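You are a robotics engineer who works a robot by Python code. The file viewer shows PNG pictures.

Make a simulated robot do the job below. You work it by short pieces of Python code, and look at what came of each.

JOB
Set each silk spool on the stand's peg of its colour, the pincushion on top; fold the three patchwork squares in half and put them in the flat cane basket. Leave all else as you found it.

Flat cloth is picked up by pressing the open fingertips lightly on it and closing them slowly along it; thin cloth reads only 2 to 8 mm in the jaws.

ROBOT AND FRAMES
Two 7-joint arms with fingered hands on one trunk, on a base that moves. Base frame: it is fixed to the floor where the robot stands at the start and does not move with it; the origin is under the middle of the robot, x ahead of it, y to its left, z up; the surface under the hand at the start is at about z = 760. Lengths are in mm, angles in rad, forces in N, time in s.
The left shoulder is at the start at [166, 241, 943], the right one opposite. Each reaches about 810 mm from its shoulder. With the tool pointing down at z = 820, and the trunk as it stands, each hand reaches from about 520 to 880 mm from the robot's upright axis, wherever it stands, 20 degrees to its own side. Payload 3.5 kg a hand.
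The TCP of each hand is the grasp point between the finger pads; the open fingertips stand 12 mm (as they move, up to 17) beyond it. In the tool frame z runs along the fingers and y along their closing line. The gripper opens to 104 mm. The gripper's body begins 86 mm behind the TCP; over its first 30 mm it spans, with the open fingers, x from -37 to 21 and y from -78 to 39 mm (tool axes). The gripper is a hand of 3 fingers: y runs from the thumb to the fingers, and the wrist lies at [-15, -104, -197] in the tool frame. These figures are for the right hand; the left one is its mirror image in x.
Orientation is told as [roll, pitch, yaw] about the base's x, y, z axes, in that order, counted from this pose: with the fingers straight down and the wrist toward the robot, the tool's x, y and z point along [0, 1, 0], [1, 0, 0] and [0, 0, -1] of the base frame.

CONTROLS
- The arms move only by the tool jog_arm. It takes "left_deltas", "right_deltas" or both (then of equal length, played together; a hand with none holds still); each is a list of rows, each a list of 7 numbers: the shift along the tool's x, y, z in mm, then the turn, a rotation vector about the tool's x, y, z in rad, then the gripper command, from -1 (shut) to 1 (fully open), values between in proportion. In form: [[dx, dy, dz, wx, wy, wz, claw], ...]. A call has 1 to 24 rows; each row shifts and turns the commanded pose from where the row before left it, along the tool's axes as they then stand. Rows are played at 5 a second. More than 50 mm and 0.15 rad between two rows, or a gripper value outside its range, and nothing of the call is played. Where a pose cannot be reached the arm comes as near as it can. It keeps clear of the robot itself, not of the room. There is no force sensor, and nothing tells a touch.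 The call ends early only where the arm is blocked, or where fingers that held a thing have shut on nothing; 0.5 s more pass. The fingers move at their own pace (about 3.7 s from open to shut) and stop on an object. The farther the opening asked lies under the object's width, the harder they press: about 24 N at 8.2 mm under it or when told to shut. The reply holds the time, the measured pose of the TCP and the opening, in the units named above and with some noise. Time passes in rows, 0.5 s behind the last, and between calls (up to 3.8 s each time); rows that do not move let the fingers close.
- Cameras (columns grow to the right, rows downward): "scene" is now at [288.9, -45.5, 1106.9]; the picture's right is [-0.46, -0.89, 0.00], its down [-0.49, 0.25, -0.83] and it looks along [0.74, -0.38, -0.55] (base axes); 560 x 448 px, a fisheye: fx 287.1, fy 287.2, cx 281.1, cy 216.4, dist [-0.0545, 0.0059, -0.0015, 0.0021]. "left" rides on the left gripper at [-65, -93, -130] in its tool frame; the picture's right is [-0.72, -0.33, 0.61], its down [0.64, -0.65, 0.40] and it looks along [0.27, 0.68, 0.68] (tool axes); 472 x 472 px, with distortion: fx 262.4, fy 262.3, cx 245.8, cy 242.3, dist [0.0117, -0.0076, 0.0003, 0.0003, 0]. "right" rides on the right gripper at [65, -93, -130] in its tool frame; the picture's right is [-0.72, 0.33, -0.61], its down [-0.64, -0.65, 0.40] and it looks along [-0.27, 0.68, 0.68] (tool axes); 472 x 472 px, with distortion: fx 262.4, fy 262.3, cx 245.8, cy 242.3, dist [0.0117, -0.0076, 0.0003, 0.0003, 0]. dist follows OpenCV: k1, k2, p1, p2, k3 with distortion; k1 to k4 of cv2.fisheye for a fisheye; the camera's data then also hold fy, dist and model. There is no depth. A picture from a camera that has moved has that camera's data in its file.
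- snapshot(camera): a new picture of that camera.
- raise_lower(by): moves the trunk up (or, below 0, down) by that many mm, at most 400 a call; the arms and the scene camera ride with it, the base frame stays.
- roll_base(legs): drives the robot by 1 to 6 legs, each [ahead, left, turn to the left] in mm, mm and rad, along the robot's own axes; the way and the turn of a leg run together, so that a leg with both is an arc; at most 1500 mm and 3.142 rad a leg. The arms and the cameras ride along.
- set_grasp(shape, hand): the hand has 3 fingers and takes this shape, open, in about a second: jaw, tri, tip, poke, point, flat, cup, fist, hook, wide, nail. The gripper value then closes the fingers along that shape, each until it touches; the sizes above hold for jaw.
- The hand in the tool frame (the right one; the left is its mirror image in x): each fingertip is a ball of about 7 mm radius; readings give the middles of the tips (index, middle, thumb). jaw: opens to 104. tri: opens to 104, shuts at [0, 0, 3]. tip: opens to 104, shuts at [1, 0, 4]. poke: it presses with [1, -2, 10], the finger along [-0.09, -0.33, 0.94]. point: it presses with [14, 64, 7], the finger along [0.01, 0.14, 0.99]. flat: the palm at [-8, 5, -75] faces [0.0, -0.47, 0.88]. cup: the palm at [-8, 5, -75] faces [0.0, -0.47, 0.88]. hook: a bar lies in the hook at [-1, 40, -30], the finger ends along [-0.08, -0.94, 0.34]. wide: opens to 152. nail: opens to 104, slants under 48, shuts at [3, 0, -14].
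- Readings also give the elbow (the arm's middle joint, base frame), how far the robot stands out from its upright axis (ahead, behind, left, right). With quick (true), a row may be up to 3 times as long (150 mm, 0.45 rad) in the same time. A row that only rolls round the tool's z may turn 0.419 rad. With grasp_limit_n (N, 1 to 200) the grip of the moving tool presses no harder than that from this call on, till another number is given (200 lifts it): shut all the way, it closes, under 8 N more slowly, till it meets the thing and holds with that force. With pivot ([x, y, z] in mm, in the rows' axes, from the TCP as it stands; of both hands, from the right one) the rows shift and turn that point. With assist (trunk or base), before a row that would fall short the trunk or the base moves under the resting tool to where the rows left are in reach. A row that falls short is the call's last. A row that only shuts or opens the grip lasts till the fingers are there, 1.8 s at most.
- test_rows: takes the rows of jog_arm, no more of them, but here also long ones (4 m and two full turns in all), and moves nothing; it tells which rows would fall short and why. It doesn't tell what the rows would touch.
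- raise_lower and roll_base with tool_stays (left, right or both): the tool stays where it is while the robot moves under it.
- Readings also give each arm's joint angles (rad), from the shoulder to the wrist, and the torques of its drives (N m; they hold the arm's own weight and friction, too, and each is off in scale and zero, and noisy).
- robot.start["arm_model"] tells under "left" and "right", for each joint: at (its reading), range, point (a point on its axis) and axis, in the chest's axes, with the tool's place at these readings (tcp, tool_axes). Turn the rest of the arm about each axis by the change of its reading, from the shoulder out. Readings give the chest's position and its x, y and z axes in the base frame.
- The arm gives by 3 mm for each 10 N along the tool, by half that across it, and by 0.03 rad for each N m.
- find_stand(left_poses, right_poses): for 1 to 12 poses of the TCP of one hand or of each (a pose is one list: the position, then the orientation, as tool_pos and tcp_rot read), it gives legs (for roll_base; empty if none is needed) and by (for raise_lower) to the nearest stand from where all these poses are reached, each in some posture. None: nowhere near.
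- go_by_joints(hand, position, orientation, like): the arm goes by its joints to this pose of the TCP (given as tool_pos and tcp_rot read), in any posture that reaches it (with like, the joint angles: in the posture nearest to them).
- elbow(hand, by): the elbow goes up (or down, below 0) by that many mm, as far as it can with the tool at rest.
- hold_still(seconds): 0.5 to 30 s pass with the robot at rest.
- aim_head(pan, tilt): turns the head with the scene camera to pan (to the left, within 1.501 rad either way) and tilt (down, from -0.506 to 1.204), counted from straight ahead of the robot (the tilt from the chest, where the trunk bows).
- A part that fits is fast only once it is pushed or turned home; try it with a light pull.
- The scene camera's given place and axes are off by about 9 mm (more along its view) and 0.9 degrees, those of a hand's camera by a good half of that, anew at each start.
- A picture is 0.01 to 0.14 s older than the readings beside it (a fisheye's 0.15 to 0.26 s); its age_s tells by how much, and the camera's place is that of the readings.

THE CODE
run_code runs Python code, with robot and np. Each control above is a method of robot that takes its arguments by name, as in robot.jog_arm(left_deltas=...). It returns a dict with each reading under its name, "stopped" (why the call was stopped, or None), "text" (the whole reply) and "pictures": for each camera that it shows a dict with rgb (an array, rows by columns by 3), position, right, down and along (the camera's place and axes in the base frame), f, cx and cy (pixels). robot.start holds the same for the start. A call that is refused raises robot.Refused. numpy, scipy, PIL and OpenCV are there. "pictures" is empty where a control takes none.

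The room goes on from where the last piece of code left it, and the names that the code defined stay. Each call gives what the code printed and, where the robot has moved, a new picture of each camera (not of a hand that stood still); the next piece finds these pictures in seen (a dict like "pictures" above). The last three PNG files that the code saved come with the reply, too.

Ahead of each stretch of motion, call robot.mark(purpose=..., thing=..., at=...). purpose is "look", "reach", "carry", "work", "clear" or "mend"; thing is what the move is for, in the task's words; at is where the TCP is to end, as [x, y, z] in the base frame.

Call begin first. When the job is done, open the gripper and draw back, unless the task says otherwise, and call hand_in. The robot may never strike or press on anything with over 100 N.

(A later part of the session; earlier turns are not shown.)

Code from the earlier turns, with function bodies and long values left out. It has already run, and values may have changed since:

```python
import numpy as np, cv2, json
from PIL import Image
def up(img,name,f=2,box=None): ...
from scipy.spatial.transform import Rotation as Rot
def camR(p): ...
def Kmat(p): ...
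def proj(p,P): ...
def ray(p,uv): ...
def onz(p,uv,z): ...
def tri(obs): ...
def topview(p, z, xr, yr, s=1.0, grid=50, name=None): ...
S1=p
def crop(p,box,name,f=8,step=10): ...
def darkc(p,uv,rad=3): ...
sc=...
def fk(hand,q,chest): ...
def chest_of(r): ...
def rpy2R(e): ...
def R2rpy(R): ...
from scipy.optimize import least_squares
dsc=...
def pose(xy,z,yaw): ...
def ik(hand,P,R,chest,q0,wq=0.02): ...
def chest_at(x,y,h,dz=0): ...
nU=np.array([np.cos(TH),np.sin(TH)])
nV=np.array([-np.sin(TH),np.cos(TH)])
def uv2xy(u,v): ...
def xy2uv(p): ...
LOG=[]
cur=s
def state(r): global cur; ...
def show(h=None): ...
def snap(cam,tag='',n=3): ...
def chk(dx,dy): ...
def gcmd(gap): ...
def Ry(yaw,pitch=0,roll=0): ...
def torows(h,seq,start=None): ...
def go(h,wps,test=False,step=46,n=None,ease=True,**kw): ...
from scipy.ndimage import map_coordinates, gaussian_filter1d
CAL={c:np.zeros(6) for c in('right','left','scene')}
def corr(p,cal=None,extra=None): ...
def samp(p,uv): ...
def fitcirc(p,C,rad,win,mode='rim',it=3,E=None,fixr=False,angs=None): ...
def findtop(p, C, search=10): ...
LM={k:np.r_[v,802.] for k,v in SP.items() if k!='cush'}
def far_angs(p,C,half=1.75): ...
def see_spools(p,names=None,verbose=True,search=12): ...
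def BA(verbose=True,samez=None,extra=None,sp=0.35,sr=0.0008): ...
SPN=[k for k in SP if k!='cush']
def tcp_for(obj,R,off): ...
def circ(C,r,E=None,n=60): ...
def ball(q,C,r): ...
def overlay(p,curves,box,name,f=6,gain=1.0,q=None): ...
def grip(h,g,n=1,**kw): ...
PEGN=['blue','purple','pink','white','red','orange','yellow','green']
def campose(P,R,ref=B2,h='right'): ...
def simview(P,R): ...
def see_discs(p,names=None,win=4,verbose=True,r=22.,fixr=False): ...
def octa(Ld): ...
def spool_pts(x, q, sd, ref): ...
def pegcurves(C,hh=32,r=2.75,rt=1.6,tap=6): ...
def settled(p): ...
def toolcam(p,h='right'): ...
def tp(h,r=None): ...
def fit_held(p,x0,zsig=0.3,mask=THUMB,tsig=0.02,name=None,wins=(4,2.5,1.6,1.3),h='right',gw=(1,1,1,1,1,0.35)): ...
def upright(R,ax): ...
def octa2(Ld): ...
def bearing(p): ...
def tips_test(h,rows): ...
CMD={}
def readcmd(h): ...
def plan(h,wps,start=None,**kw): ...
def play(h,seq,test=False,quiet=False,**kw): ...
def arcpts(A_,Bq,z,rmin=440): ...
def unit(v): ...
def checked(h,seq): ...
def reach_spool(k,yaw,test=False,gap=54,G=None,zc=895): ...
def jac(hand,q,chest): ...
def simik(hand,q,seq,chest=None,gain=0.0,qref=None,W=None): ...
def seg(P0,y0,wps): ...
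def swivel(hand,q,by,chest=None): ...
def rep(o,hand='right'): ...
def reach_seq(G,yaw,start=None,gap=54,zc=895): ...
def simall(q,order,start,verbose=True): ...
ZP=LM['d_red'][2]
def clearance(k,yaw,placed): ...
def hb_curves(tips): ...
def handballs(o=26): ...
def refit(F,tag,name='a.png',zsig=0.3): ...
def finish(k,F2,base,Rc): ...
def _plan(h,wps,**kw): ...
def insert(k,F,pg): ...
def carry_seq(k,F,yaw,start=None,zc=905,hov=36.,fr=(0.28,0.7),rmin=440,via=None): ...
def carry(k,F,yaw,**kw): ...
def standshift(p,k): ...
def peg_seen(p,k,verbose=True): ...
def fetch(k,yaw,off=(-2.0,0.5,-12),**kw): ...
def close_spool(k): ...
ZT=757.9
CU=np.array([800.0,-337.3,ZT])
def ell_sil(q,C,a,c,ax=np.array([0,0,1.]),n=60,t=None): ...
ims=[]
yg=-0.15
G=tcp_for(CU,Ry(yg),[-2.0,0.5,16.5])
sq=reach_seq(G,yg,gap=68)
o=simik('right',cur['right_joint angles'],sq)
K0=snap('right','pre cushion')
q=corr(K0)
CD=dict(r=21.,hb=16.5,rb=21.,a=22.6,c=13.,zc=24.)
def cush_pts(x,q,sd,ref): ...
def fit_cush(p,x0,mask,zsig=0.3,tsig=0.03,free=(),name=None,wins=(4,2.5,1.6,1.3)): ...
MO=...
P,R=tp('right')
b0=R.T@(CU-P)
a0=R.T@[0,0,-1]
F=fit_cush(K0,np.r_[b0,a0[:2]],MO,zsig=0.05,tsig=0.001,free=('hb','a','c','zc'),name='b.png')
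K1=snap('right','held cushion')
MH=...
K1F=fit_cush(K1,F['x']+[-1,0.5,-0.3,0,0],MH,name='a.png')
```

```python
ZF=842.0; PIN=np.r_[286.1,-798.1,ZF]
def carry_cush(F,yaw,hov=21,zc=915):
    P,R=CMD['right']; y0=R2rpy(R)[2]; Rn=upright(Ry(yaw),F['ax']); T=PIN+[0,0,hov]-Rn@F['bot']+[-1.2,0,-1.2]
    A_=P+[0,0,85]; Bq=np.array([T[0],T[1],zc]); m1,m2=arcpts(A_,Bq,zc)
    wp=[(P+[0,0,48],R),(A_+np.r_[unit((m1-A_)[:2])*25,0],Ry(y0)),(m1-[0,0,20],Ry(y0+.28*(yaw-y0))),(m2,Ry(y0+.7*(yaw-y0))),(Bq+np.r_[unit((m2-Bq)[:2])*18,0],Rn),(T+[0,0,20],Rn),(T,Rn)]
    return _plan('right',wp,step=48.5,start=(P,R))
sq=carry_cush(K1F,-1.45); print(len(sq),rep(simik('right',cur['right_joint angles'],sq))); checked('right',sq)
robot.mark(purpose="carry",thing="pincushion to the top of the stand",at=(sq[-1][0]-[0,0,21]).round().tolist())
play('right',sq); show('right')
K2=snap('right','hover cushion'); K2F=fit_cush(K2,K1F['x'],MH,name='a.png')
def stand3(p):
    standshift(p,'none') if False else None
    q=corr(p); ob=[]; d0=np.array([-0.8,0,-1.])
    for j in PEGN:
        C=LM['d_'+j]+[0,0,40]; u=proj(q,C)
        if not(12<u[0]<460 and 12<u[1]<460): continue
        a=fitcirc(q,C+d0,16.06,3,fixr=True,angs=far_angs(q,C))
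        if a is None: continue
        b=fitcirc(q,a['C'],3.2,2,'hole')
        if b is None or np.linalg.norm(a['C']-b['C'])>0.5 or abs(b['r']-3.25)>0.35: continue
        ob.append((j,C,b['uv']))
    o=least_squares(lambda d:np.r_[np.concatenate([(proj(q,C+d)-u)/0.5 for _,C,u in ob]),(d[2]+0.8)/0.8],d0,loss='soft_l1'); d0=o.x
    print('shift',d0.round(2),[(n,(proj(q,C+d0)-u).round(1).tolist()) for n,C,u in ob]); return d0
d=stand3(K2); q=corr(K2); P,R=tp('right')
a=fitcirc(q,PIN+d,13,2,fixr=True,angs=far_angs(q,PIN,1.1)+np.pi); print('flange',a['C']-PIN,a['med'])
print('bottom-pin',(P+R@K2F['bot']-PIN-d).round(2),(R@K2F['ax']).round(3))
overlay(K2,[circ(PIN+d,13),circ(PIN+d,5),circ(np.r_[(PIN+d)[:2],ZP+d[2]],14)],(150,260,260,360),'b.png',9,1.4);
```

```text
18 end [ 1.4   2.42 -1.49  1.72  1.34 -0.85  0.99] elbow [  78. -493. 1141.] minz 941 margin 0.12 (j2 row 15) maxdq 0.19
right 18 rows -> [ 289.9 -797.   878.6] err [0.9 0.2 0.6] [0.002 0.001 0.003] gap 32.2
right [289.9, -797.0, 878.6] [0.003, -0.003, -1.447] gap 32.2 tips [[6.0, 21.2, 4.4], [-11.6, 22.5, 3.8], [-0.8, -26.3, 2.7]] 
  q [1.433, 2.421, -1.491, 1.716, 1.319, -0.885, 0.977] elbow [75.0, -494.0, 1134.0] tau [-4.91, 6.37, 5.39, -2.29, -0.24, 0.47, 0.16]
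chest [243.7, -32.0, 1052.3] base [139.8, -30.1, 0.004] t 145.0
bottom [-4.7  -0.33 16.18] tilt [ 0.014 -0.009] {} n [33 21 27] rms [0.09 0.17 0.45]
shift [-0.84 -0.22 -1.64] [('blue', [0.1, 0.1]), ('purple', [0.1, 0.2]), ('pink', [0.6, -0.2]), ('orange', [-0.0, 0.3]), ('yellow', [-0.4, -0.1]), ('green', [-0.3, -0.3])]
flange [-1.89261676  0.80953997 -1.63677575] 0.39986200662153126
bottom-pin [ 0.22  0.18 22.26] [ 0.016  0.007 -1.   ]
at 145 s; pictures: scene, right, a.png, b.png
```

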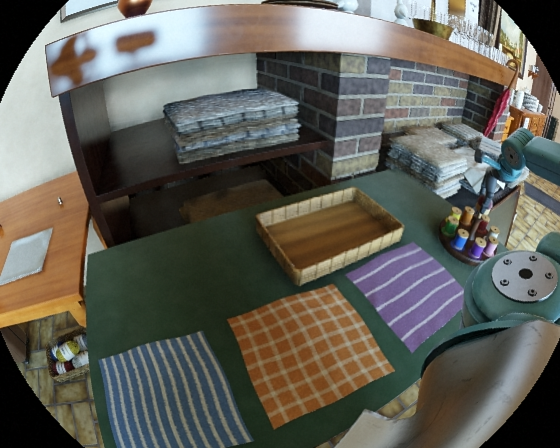

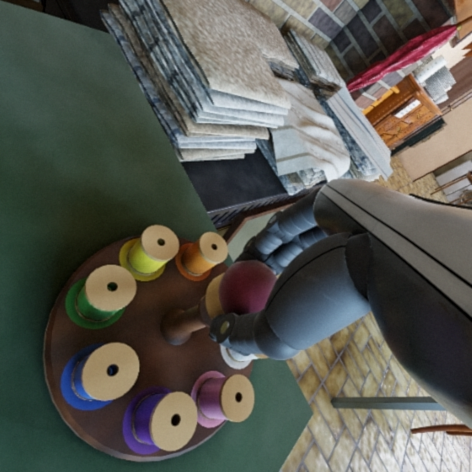

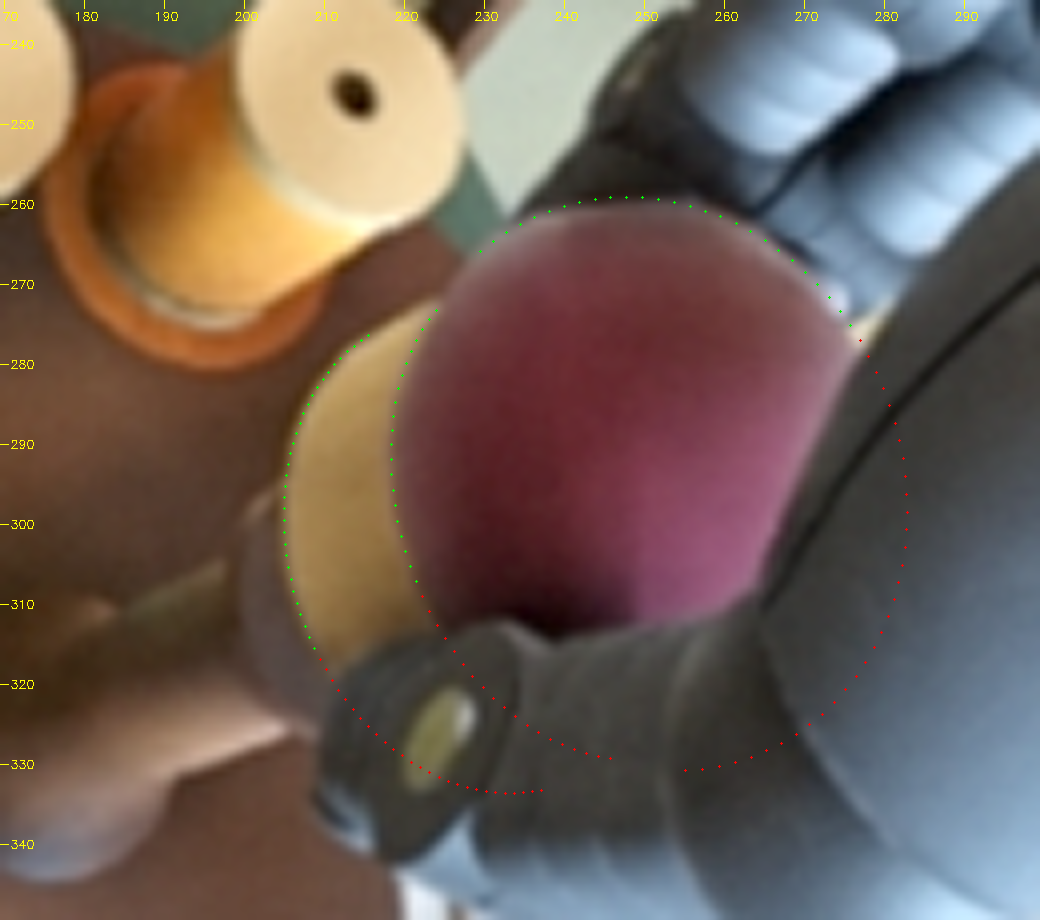

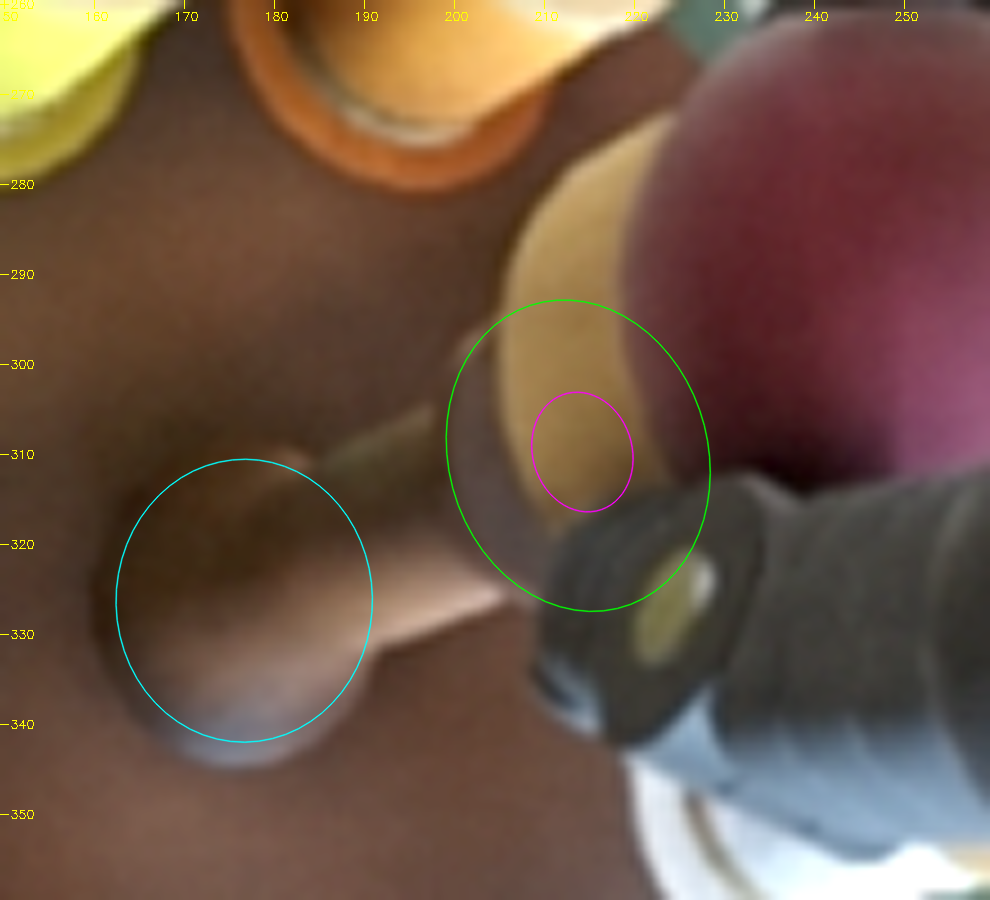

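```python
P,R=tp('right'); e=P+R@K2F['bot']-PIN-d; Pc,Rc=CMD['right']; base=Pc-e
play('right',[(base+[0,0,z],Rc,-1) for z in(18.5,14.5,11,7.5)]); show('right')
K3=snap('right','enter cushion'); K3F=fit_cush(K3,K2F['x'],MH,zsig=2,name='a.png'); d3=stand3(K3); P,R=tp('right')
hb=P+R@K3F['bot']-PIN-d3; print('bottom-pin',hb.round(2))
```

```text
right 4 rows -> [ 289.9 -796.9  864. ] err [1.1 0.5 0.7] [0.002 0.001 0.003] gap 32.2
right [289.9, -796.9, 864.0] [0.003, -0.003, -1.447] gap 32.2 tips [[6.0, 21.2, 4.4], [-11.6, 22.5, 3.8], [-0.8, -26.3, 2.7]] 
  q [1.445, 2.409, -1.532, 1.721, 1.285, -0.857, 1.007] elbow [76.0, -496.0, 1130.0] tau [-4.35, 6.28, 5.15, -2.38, -0.23, 0.52, 0.11]
chest [243.6, -32.1, 1052.4] base [139.7, -30.1, 0.004] t 146.1
bottom [-4.35 -1.05 15.13] tilt [ 0.016 -0.007] {} n [33 21 26] rms [0.08 0.15 0.42]
shift [-1.03 -0.05 -1.71] [('blue', [0.2, -0.0]), ('purple', [0.1, 0.2]), ('pink', [0.6, -0.1]), ('orange', [-0.0, 0.3]), ('yellow', [-0.3, -0.1]), ('green', [-0.4, -0.2])]
bottom-pin [0.56 0.81 8.72]
at 146 s; pictures: scene, right, a.png
```

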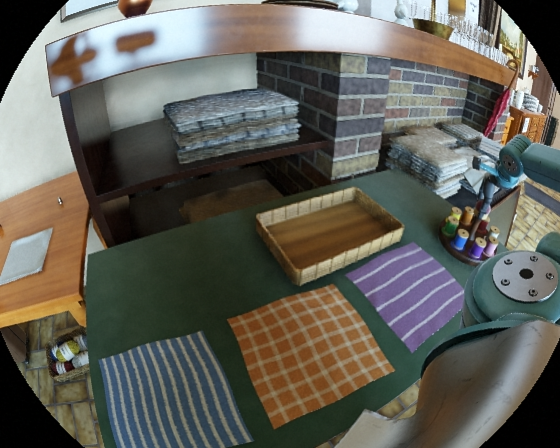

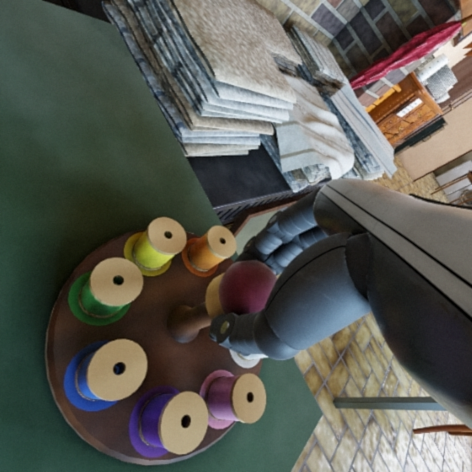

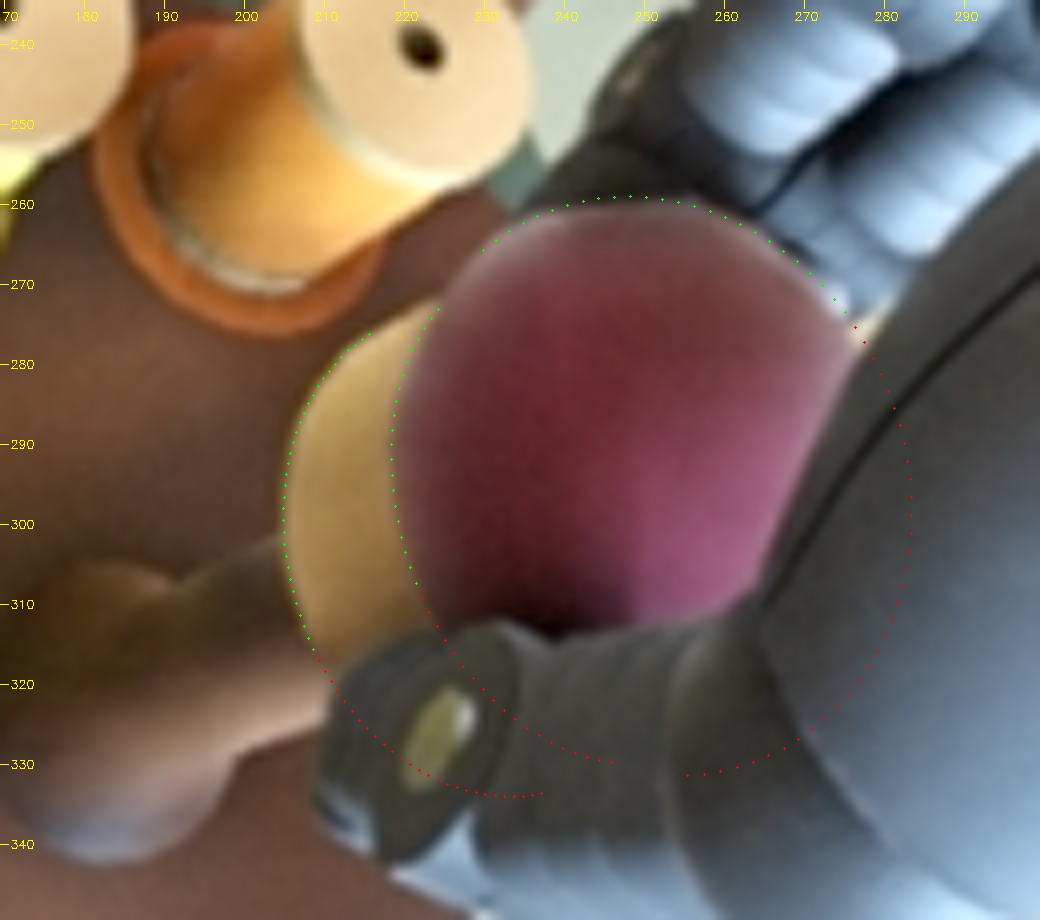

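```python
play('right',[(base+[0,0,z],Rc,-1) for z in(4,1,-0.8)]); show('right')
robot.mark(purpose="clear",thing="pincushion",at=(base+[0,0,60]).round().tolist())
grip('right',gcmd(62))
K4=snap('right','cushion placed'); K4F=fit_cush(K4,K2F['x'],MO,zsig=1,name='a.png'); d4=stand3(K4); P,R=tp('right')
print('bottom-pin',(P+R@K4F['bot']-PIN-d4).round(2),(R@K4F['ax']).round(3))
Z=snap('scene','after cushion'); topview(Z,ZT,(150,900),(-900,200),1.3,name='b.png');
```

```text
right 3 rows -> [ 290.5 -796.8  857.7] err [1.7 0.6 2.7] [-0.002 -0.     0.005] gap 32.3
right [290.5, -796.8, 857.7] [0.004, -0.007, -1.445] gap 32.3 tips [[6.0, 21.2, 4.4], [-11.6, 22.5, 3.8], [-0.8, -26.3, 2.7]] 
  q [1.45, 2.402, -1.553, 1.723, 1.264, -0.841, 1.026] elbow [77.0, -497.0, 1128.0] tau [-4.49, 4.93, 3.66, -1.82, -0.07, 0.11, 0.1]
chest [243.5, -31.6, 1052.4] base [139.7, -30.1, 0.004] t 147.1
bottom [-4.52 -0.83 13.42] tilt [ 0.004 -0.001] {} n [45 34 26] rms [0.1  0.23 0.38]
shift [-0.98 -0.23 -1.31] [('blue', [0.2, 0.0]), ('purple', [0.0, 0.1]), ('pink', [0.6, -0.2]), ('orange', [-0.1, 0.3]), ('yellow', [-0.3, -0.0]), ('green', [-0.2, -0.2])]
bottom-pin [0.29 0.13 1.75] [ 0.007 -0.004 -1.   ]
at 148 s; pictures: scene, right, a.png, b.png
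```

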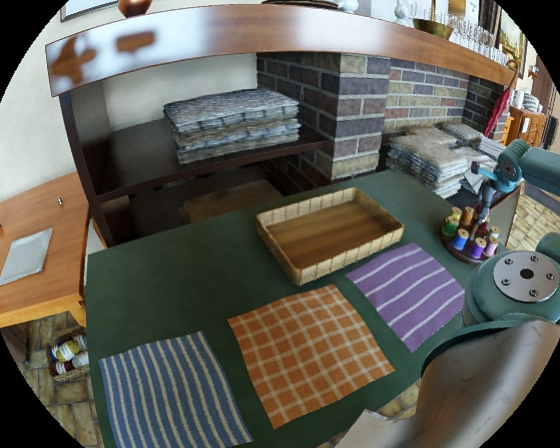

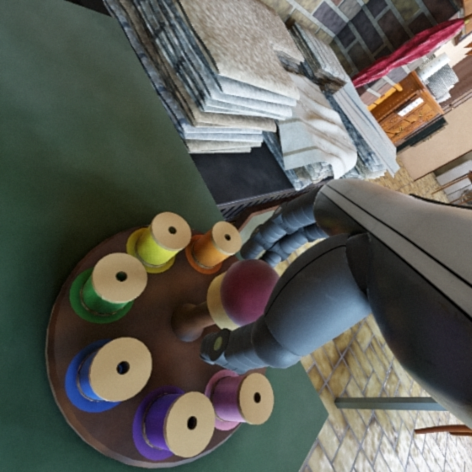

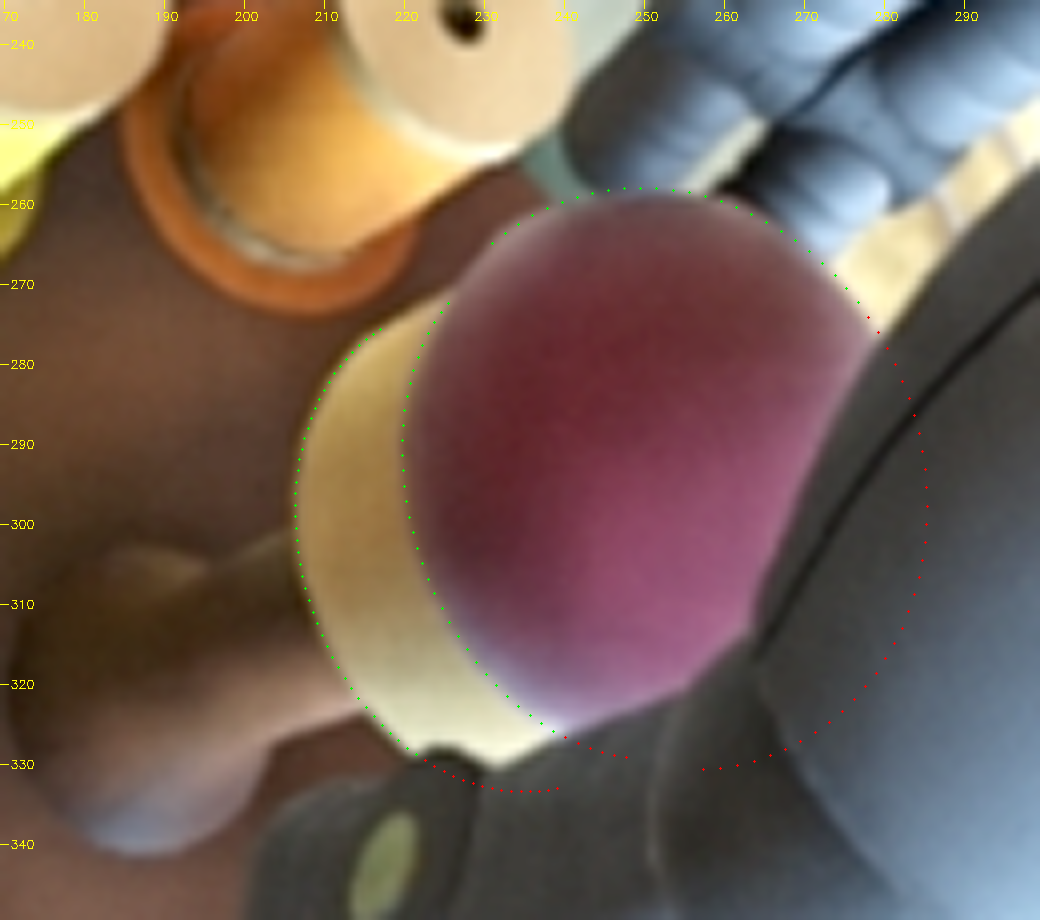

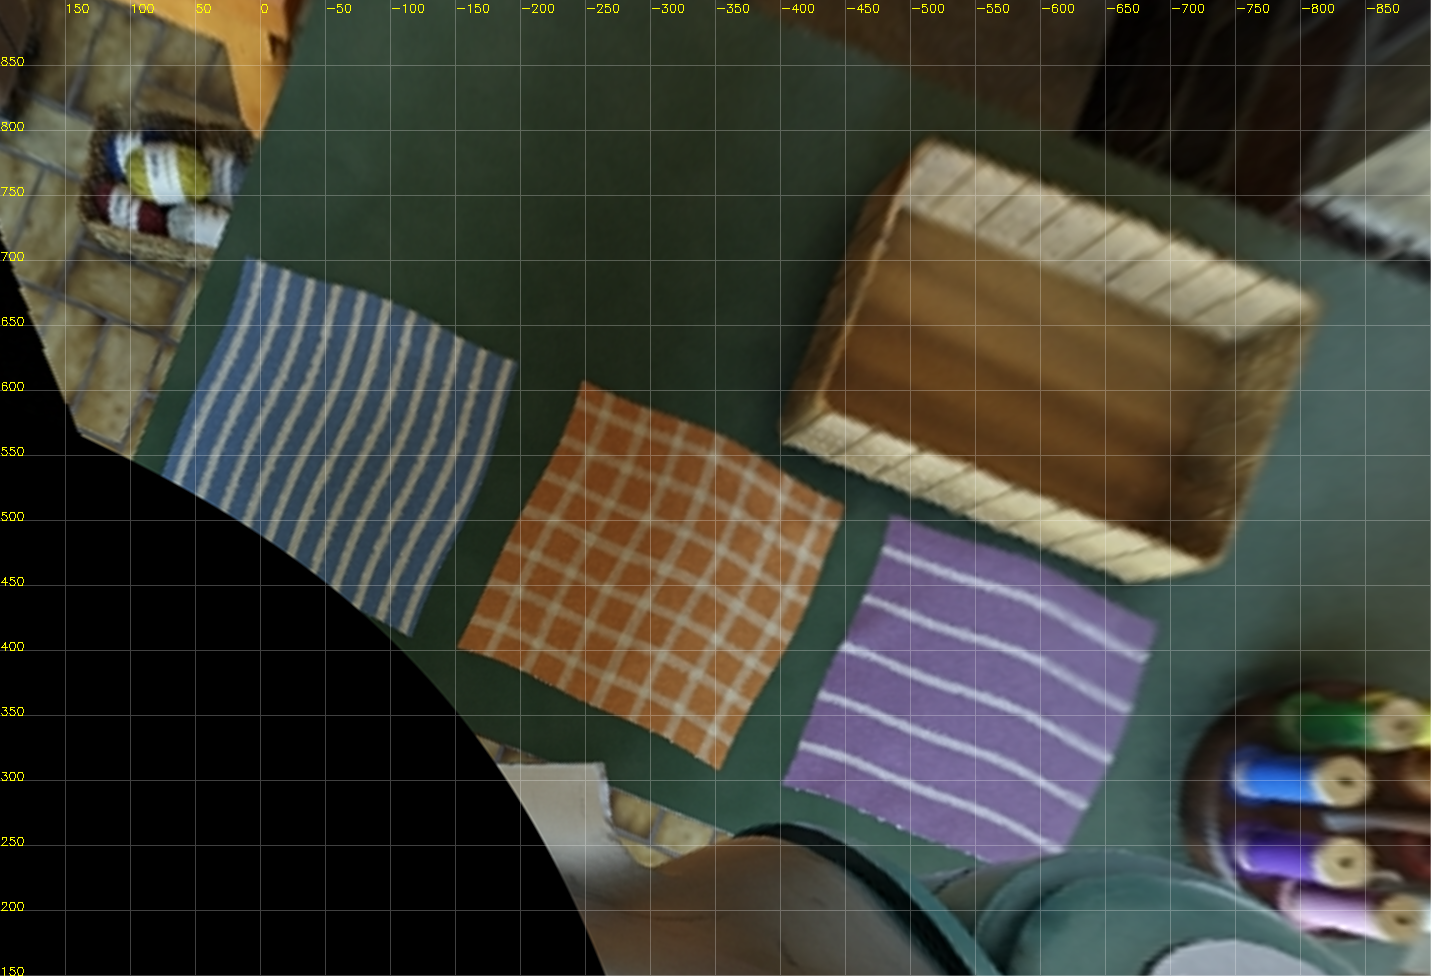

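```python
S1['cam']='scene';S1['tag']='stand';S1['r']=LOG[0]['r'];S1['id']=len(LOG)
S1['r']=dict(S1['r']);S1['r']['clock']=cur['clock'];LOG.append(S1)
ob=[]
for k,v in sc.items():
    if k!='purple': ob.append((LOG[0],LM[k],darkc(LOG[0],v,1)))
for k in SPN:
    u=proj(LOG[3],LM[k]); ob.append((LOG[3],LM[k],darkc(LOG[3],u+[0.5,0],3)))
for k,v in dsc.items(): ob.append((S1,LM['d_'+k],np.array(v)))
def f(x): return np.r_[np.concatenate([(proj(corr(p_,x),X)-u)/0.3 for p_,X,u in ob]),x/np.array([6,6,6,.012,.012,.012])]
o=least_squares(f,np.zeros(6),loss='cauchy',x_scale='jac'); print(o.x.round(4)); print((o.fun[:-6]*0.3).reshape(-1,2).round(1).tolist()); CAL['scene']=o.x
def tabview(p,ur=(360,900),vr=(-560,320),z=ZT+1.5,s_=1.6,name=None,grid=50,gamma=0.85):
    q=corr(p); us=np.arange(ur[1],ur[0],-1/s_); vs=np.arange(vr[1],vr[0],-1/s_); V,U=np.meshgrid(vs,us)
    W=U[...,None]*np.r_[nU,0]+V[...,None]*np.r_[nV,0]+[0,0,z]; uv=proj(q,W).astype(np.float32)
    im=cv2.remap(p['rgb'],uv[...,0],uv[...,1],cv2.INTER_CUBIC); im=(255*(im/255.)**gamma).astype(np.uint8)
    if grid:
        o=im.copy()
        for x in np.arange(np.ceil(ur[0]/grid)*grid,ur[1],grid):
            r=int(round((ur[1]-x)*s_)); cv2.line(o,(0,r),(im.shape[1],r),(255,255,255),1); cv2.putText(im,str(int(x)),(0,r),0,0.4,(255,255,0),1); cv2.putText(o,str(int(x)),(0,r),0,0.4,(255,255,0),1)
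        for y in np.arange(np.ceil(vr[0]/grid)*grid,vr[1],grid):
            c=int(round((vr[1]-y)*s_)); cv2.line(o,(c,0),(c,im.shape[0]),(255,255,255),1); cv2.putText(im,str(int(y)),(c,12),0,0.4,(255,255,0),1); cv2.putText(o,str(int(y)),(c,12),0,0.4,(255,255,0),1)
        im=cv2.addWeighted(im,0.72,o,0.28,0)
    if name: Image.fromarray(im).save(name)
    return im
tabview(LOG[0],name='a.png'); tabview(LOG[1],name='b.png'); tabview(Z,z=802,name='c.png');
```

```text
[-3.19220e+00  7.79180e+00  1.11195e+01  6.30000e-03  1.40000e-03
 -5.00000e-03]
[[-0.1, 0.0], [-0.4, 0.6], [-0.1, 0.2], [-0.2, 0.1], [0.1, 0.3], [-0.3, 0.2], [0.3, 0.0], [-7.4, -3.5], [0.2, -0.1], [-0.1, -0.0], [-0.1, -0.0], [0.0, -0.1], [0.1, -0.2], [0.1, -0.4], [0.6, -0.1], [0.1, -0.5], [0.1, -0.0], [0.0, -0.1], [-0.1, -0.0], [-0.3, 0.1], [0.1, -0.1]]
at 148 s; pictures: a.png, b.png, c.png
```

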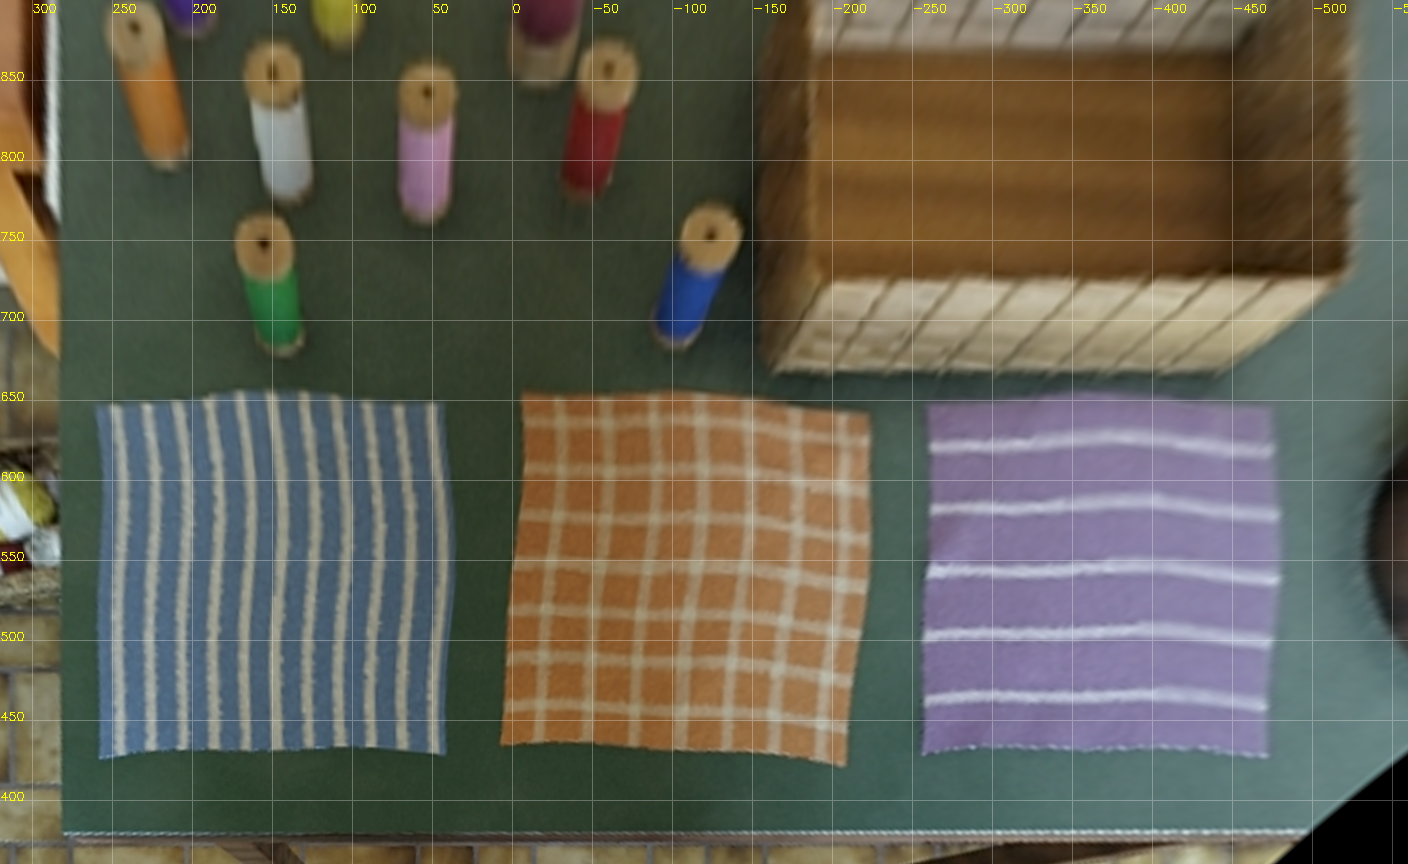

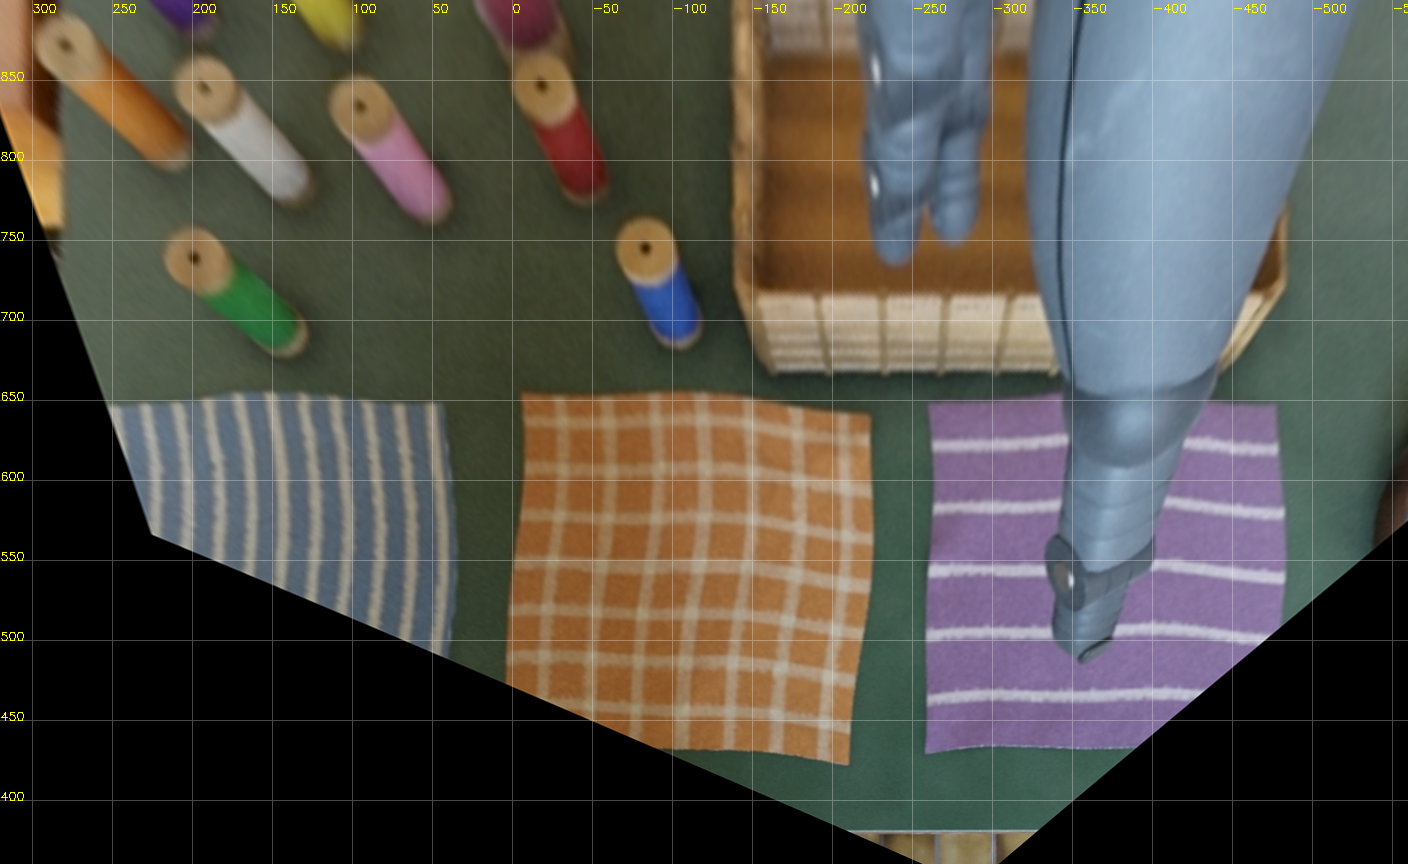

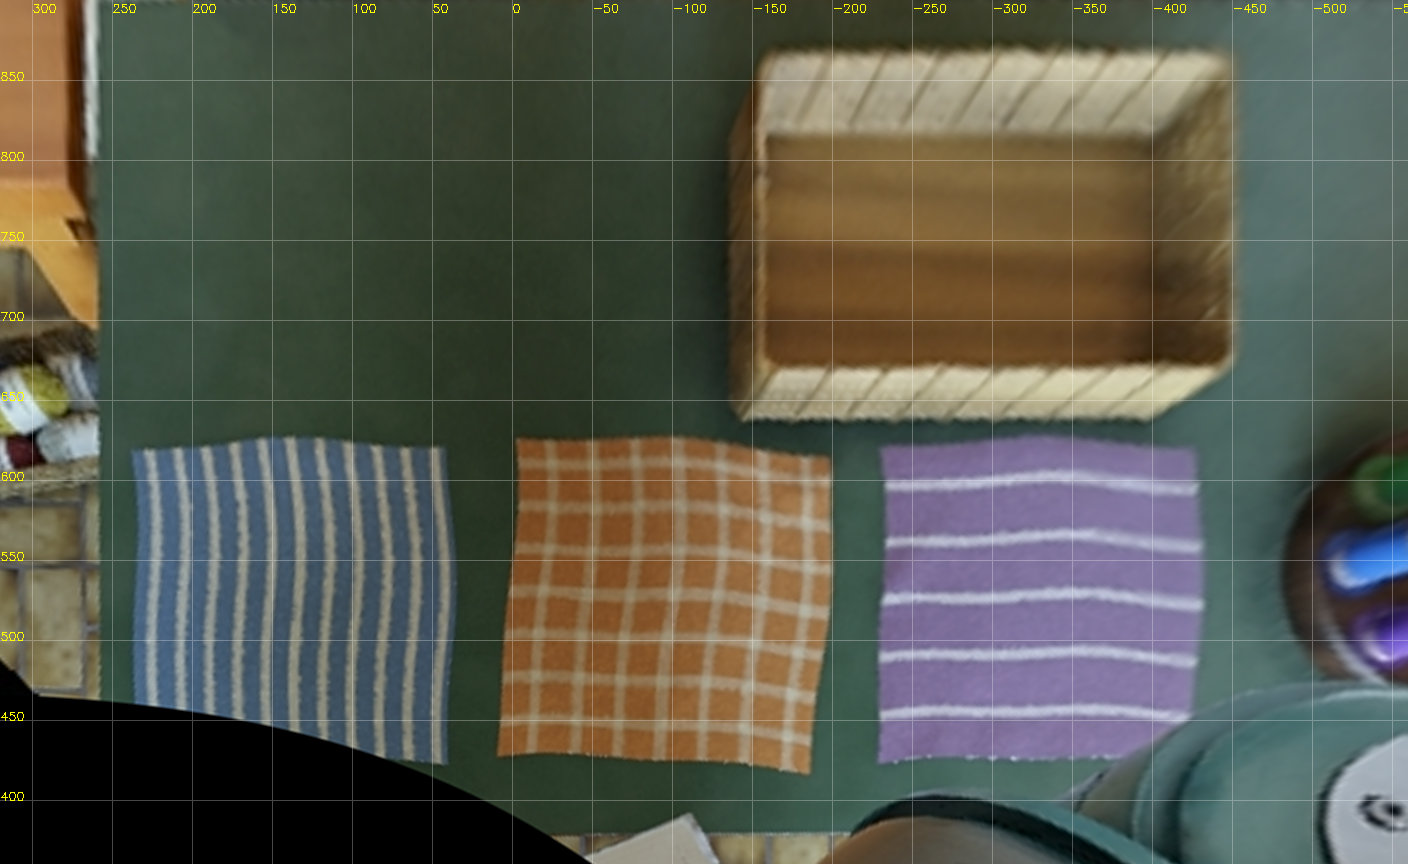

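```python
a=tabview(LOG[2],ur=(-300,1300),vr=(-400,1400),z=0,s_=0.45,grid=100); b=tabview(LOG[0],ur=(-300,1300),vr=(-1000,800),z=0,s_=0.45,grid=100)
Image.fromarray(np.hstack([a,b])).save('a.png'); tabview(S1,ur=(-500,1100),vr=(-1600,200),z=0,s_=0.5,grid=100,name='b.png')
readcmd('left')
def W(u,v,z): return np.r_[uv2xy(u,v),z]
ch=chest_of(cur); hd=np.arctan2(ch[1][1,0],ch[1][0,0]); BASE=np.r_[ch[0][:2]-102.7*np.array([np.cos(hd),np.sin(hd)]),hd]; print(BASE,xy2uv(BASE))
CHL=(Rot.from_euler('z',-hd).as_matrix()@(ch[0]-[BASE[0],BASE[1],0]),Rot.from_euler('z',-hd).as_matrix()@ch[1])  # chest in robot frame
def simboth(qs,starts,wps):
    out={}
    for h in('left','right'):
        sq=_plan(h,wps[h],start=starts[h]); o=simik(h,qs[h],sq,chest=CHL); print('  ',h,len(sq),rep(o,h)); out[h]=(o[-1][0],sq[-1][:2])
    return {h:out[h][0] for h in out},{h:out[h][1] for h in out}
Rb=Rot.from_euler('z',-hd).as_matrix()
st={h:(Rb@(CMD[h][0]-[BASE[0],BASE[1],0]),Rb@CMD[h][1]) for h in CMD}; qs={h:cur[h+'_joint angles'] for h in CMD}
HW=91;YI=0.08;U0=90
def pair(f,l,z,rot=0):
    return {h:(np.array([f-sg*HW*np.sin(rot),l+sg*HW*np.cos(rot),z]),Ry(rot-sg*YI)) for h,sg in(('left',1),('right',-1))}
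def wpl(*ps): return {h:[p_[h] for p_ in ps] for h in('left','right')}
rd=pair(540-U0,110,865); w=wpl(rd); Pr=st['right'][0]
w['right']=[(Pr+[0,0,50],st['right'][1]),(Pr+[25,25,62],st['right'][1]),(np.array([400,-430,905.]),Ry(-0.6))]+w['right']
print('ready'); qs,st=simboth(qs,st,w)
print('blue'); qs,st=simboth(qs,st,wpl(pair(540-U0,110,770),pair(540-U0,110,890)))
for nm,l in(('orange',152),('purple',-106),(None,0)):
    print('basket'); qs,st=simboth(qs,st,wpl(pair(620-U0,-41,890),pair(700-U0,-41,875),pair(825-U0,-41,780),pair(825-U0,-41,850)))
    if nm: print(nm); qs,st=simboth(qs,st,wpl(pair(540-U0,l,840),pair(540-U0,l,770),pair(540-U0,l,890)))
```

```text
cmd left [ 681.1  -13.4 1231.1] [-0.0021  0.0008  0.0017] meas-cmd [0.4 0.  0.1] [ 0.0001 -0.0008  0.0003]
[ 1.40800181e+02 -3.21926826e+01  1.87617041e-03] [142.72517401  22.1491403 ]
ready
   left 11 end [ 1.55  1.07 -1.17  2.51  0.97 -1.61  1.3 ] elbow [ 286.  492. 1007.] minz 1007 margin 0.00 (j6 row 0) maxdq 0.26
   right 22 end [ 1.67  0.18 -1.37  2.15  0.85 -1.94  1.66] elbow [ 420. -267.  997.] minz 975 margin 0.00 (j4 row 11) maxdq 0.27
blue
   left 6 end [ 1.62  1.05 -1.12  2.51  1.07 -1.65  1.29] elbow [ 291.  490. 1019.] minz 975 margin 0.00 (j4 row 0) maxdq 0.19
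   right 6 end [ 1.71  0.17 -1.31  2.14  0.91 -1.98  1.65] elbow [ 422. -263. 1011.] minz 959 margin 0.03 (j6 row 5) maxdq 0.11
basket
   left 12 end [ 1.73  0.15 -1.31  1.    0.89 -1.23  0.79] elbow [ 423.  257. 1017.] minz 987 margin 0.00 (j4 row 0) maxdq 0.23
   right 12 end [ 1.69  0.36 -1.25  1.16  0.91 -1.24  0.7 ] elbow [ 411. -322. 1006.] minz 978 margin 0.04 (j6 row 0) maxdq 0.22
orange
   left 13 end [ 1.64  1.26 -1.14  2.51  1.12 -1.5   1.16] elbow [ 240.  519. 1033.] minz 998 margin 0.00 (j4 row 7) maxdq 0.28
   right 13 end [ 1.67  0.02 -1.29  2.01  0.83 -2.01  1.61] elbow [ 420. -218.  999.] minz 948 margin 0.00 (j6 row 12) maxdq 0.19
basket
   left 13 end [ 1.75  0.15 -1.34  1.    0.92 -1.22  0.8 ] elbow [ 423.  258. 1021.] minz 991 margin 0.00 (j4 row 0) maxdq 0.23
   right 13 end [ 1.66  0.35 -1.19  1.16  0.87 -1.26  0.68] elbow [ 411. -320. 1000.] minz 970 margin 0.00 (j6 row 0) maxdq 0.22
purple
   left 12 end [ 1.73  0.18 -1.32  2.15  0.92 -1.96  1.66] elbow [ 422.  268. 1015.] minz 963 margin 0.05 (j6 row 11) maxdq 0.25
   right 12 end [ 1.55  1.02 -1.04  2.51  1.05 -1.7   1.27] elbow [ 298. -484. 1006.] minz 962 margin 0.00 (j4 row 6) maxdq 0.26
basket
   left 11 end [ 1.73  0.15 -1.31  1.    0.89 -1.23  0.79] elbow [ 423.  257. 1017.] minz 986 margin 0.08 (j6 row 0) maxdq 0.23
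   right 11 end [ 1.67  0.35 -1.2   1.16  0.88 -1.25  0.68] elbow [ 411. -320. 1001.] minz 971 margin 0.04 (j4 row 0) maxdq 0.21
at 148 s; pictures: scene, a.png, b.png
```

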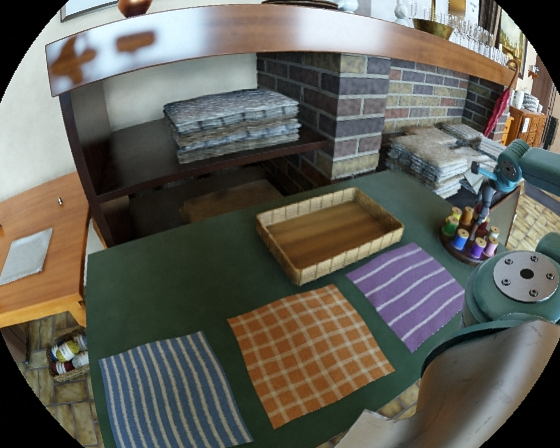

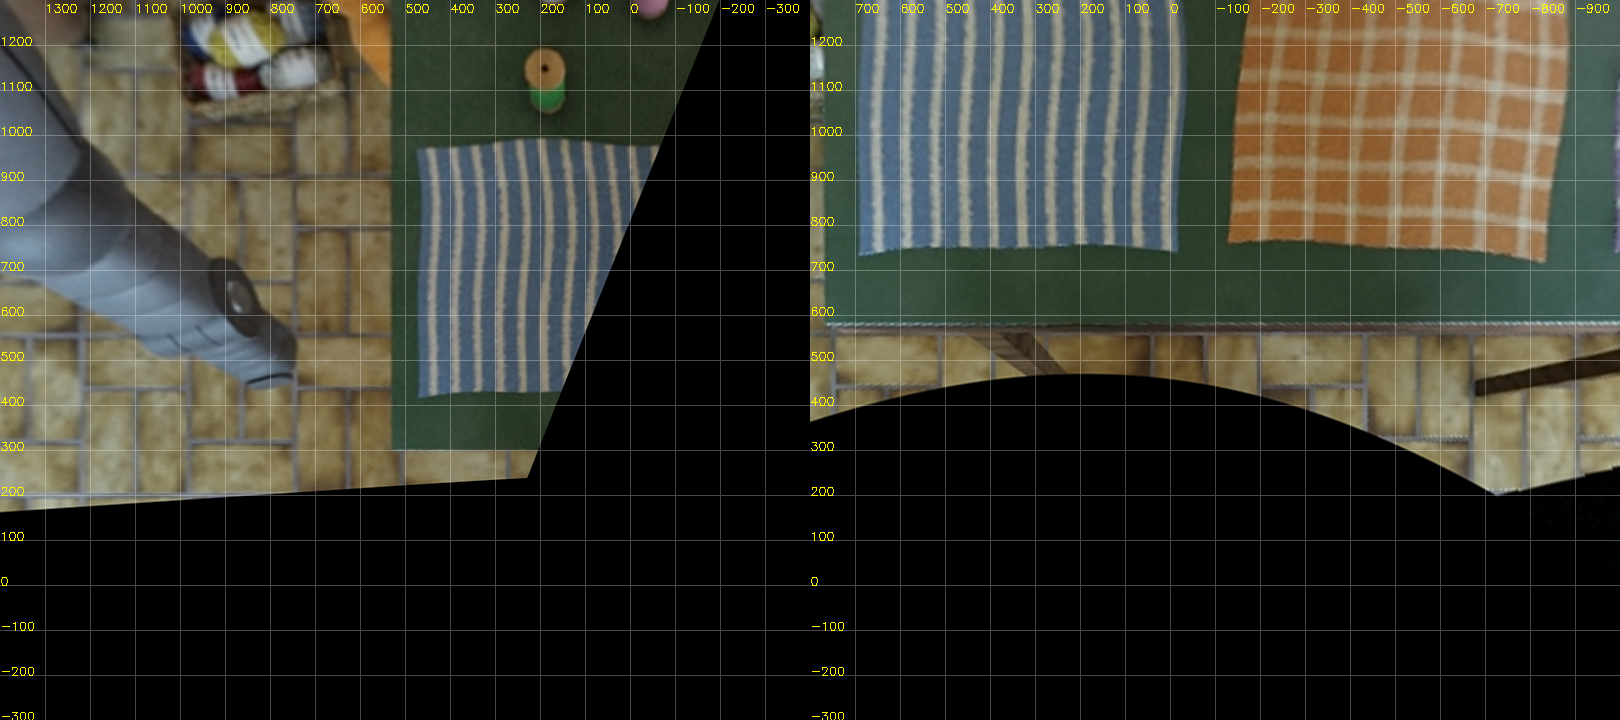

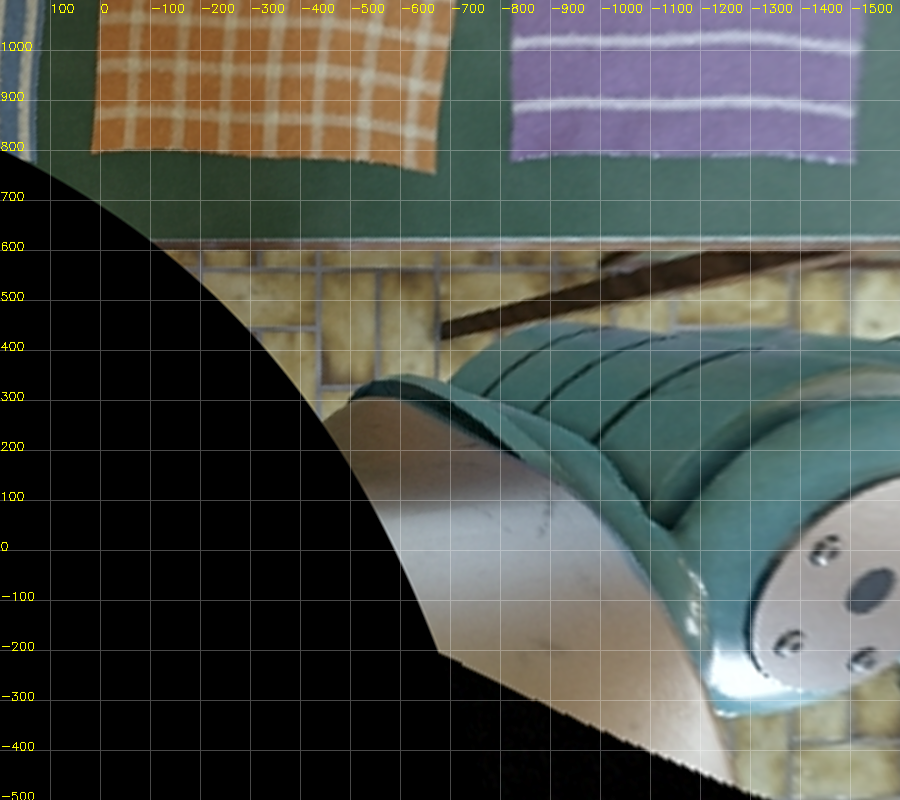

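```python
def trial(U0,lb,v1,zl=885,uf=815):
    st={h:(Rb@(CMD[h][0]-[BASE[0],BASE[1],0]),Rb@CMD[h][1]) for h in CMD}; qs={h:cur[h+'_joint angles'] for h in CMD}
    w=wpl(pair(540-U0,lb,850)); Pr=st['right'][0]
    w['right']=[(Pr+[0,0,50],st['right'][1]),(Pr+[25,25,62],st['right'][1]),(np.array([430,-470,905.]),Ry(-0.6))]+w['right']
    print('ready'); qs,st=simboth(qs,st,w)
    print('blue'); qs,st=simboth(qs,st,wpl(pair(540-U0,lb,770),pair(540-U0,lb,zl)))
    lk=-301-v1
    for nm,l in(('orange',-108-v1),('purple',-366-v1)):
        print('basket'); qs,st=simboth(qs,st,wpl(pair(620-U0,lk,zl),pair(700-U0,lk,875),pair(uf-U0,lk,780),pair(uf-U0,lk,850)))
        print(nm); qs,st=simboth(qs,st,wpl(pair(560-U0,l,840),pair(540-U0,l,770),pair(540-U0,l,zl)))
trial(60,90,-240)
```

```text
ready
   left 11 end [ 1.54  0.96 -1.22  2.43  0.89 -1.6   1.28] elbow [311. 471. 995.] minz 994 margin 0.00 (j6 row 0) maxdq 0.25
   right 22 end [ 1.48  0.23 -1.23  2.12  0.67 -1.96  1.43] elbow [ 404. -284.  946.] minz 946 margin 0.00 (j6 row 16) maxdq 0.21
blue
   left 6 end [ 1.62  0.94 -1.16  2.42  1.01 -1.66  1.27] elbow [ 318.  469. 1011.] minz 965 margin 0.09 (j4 row 3) maxdq 0.14
   right 6 end [ 1.55  0.21 -1.17  2.11  0.76 -2.01  1.42] elbow [ 412. -277.  967.] minz 915 margin 0.00 (j6 row 5) maxdq 0.09
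basket
   left 12 end [ 1.76 -0.   -1.29  0.73  0.9  -1.16  0.69] elbow [ 423.  212. 1025.] minz 993 margin 0.12 (j4 row 0) maxdq 0.27
   right 12 end [ 1.62  0.31 -1.06  1.02  0.82 -1.25  0.53] elbow [ 412. -308.  992.] minz 961 margin 0.01 (j6 row 0) maxdq 0.23
orange
   left 13 end [ 1.63  1.12 -1.16  2.43  1.06 -1.53  1.16] elbow [ 276.  500. 1023.] minz 986 margin 0.08 (j4 row 10) maxdq 0.31
   right 13 end [ 1.55  0.07 -1.18  1.99  0.7  -2.01  1.42] elbow [ 413. -234.  964.] minz 911 margin 0.00 (j6 row 11) maxdq 0.18
basket
   left 13 end [ 1.77  0.   -1.32  0.73  0.92 -1.15  0.69] elbow [ 423.  213. 1027.] minz 996 margin 0.09 (j4 row 0) maxdq 0.27
   right 13 end [ 1.62  0.31 -1.05  1.02  0.81 -1.25  0.53] elbow [ 412. -308.  991.] minz 959 margin 0.00 (j6 row 0) maxdq 0.23
purple
   left 12 end [ 1.72  0.14 -1.33  2.01  0.87 -1.89  1.57] elbow [ 423.  255. 1012.] minz 961 margin 0.11 (j6 row 11) maxdq 0.27
   right 12 end [ 1.37  1.02 -0.87  2.43  1.   -1.68  1.1 ] elbow [ 288. -485.  981.] minz 944 margin 0.08 (j4 row 9) maxdq 0.27
at 148 s; pictures: none, as the robot has not moved
```

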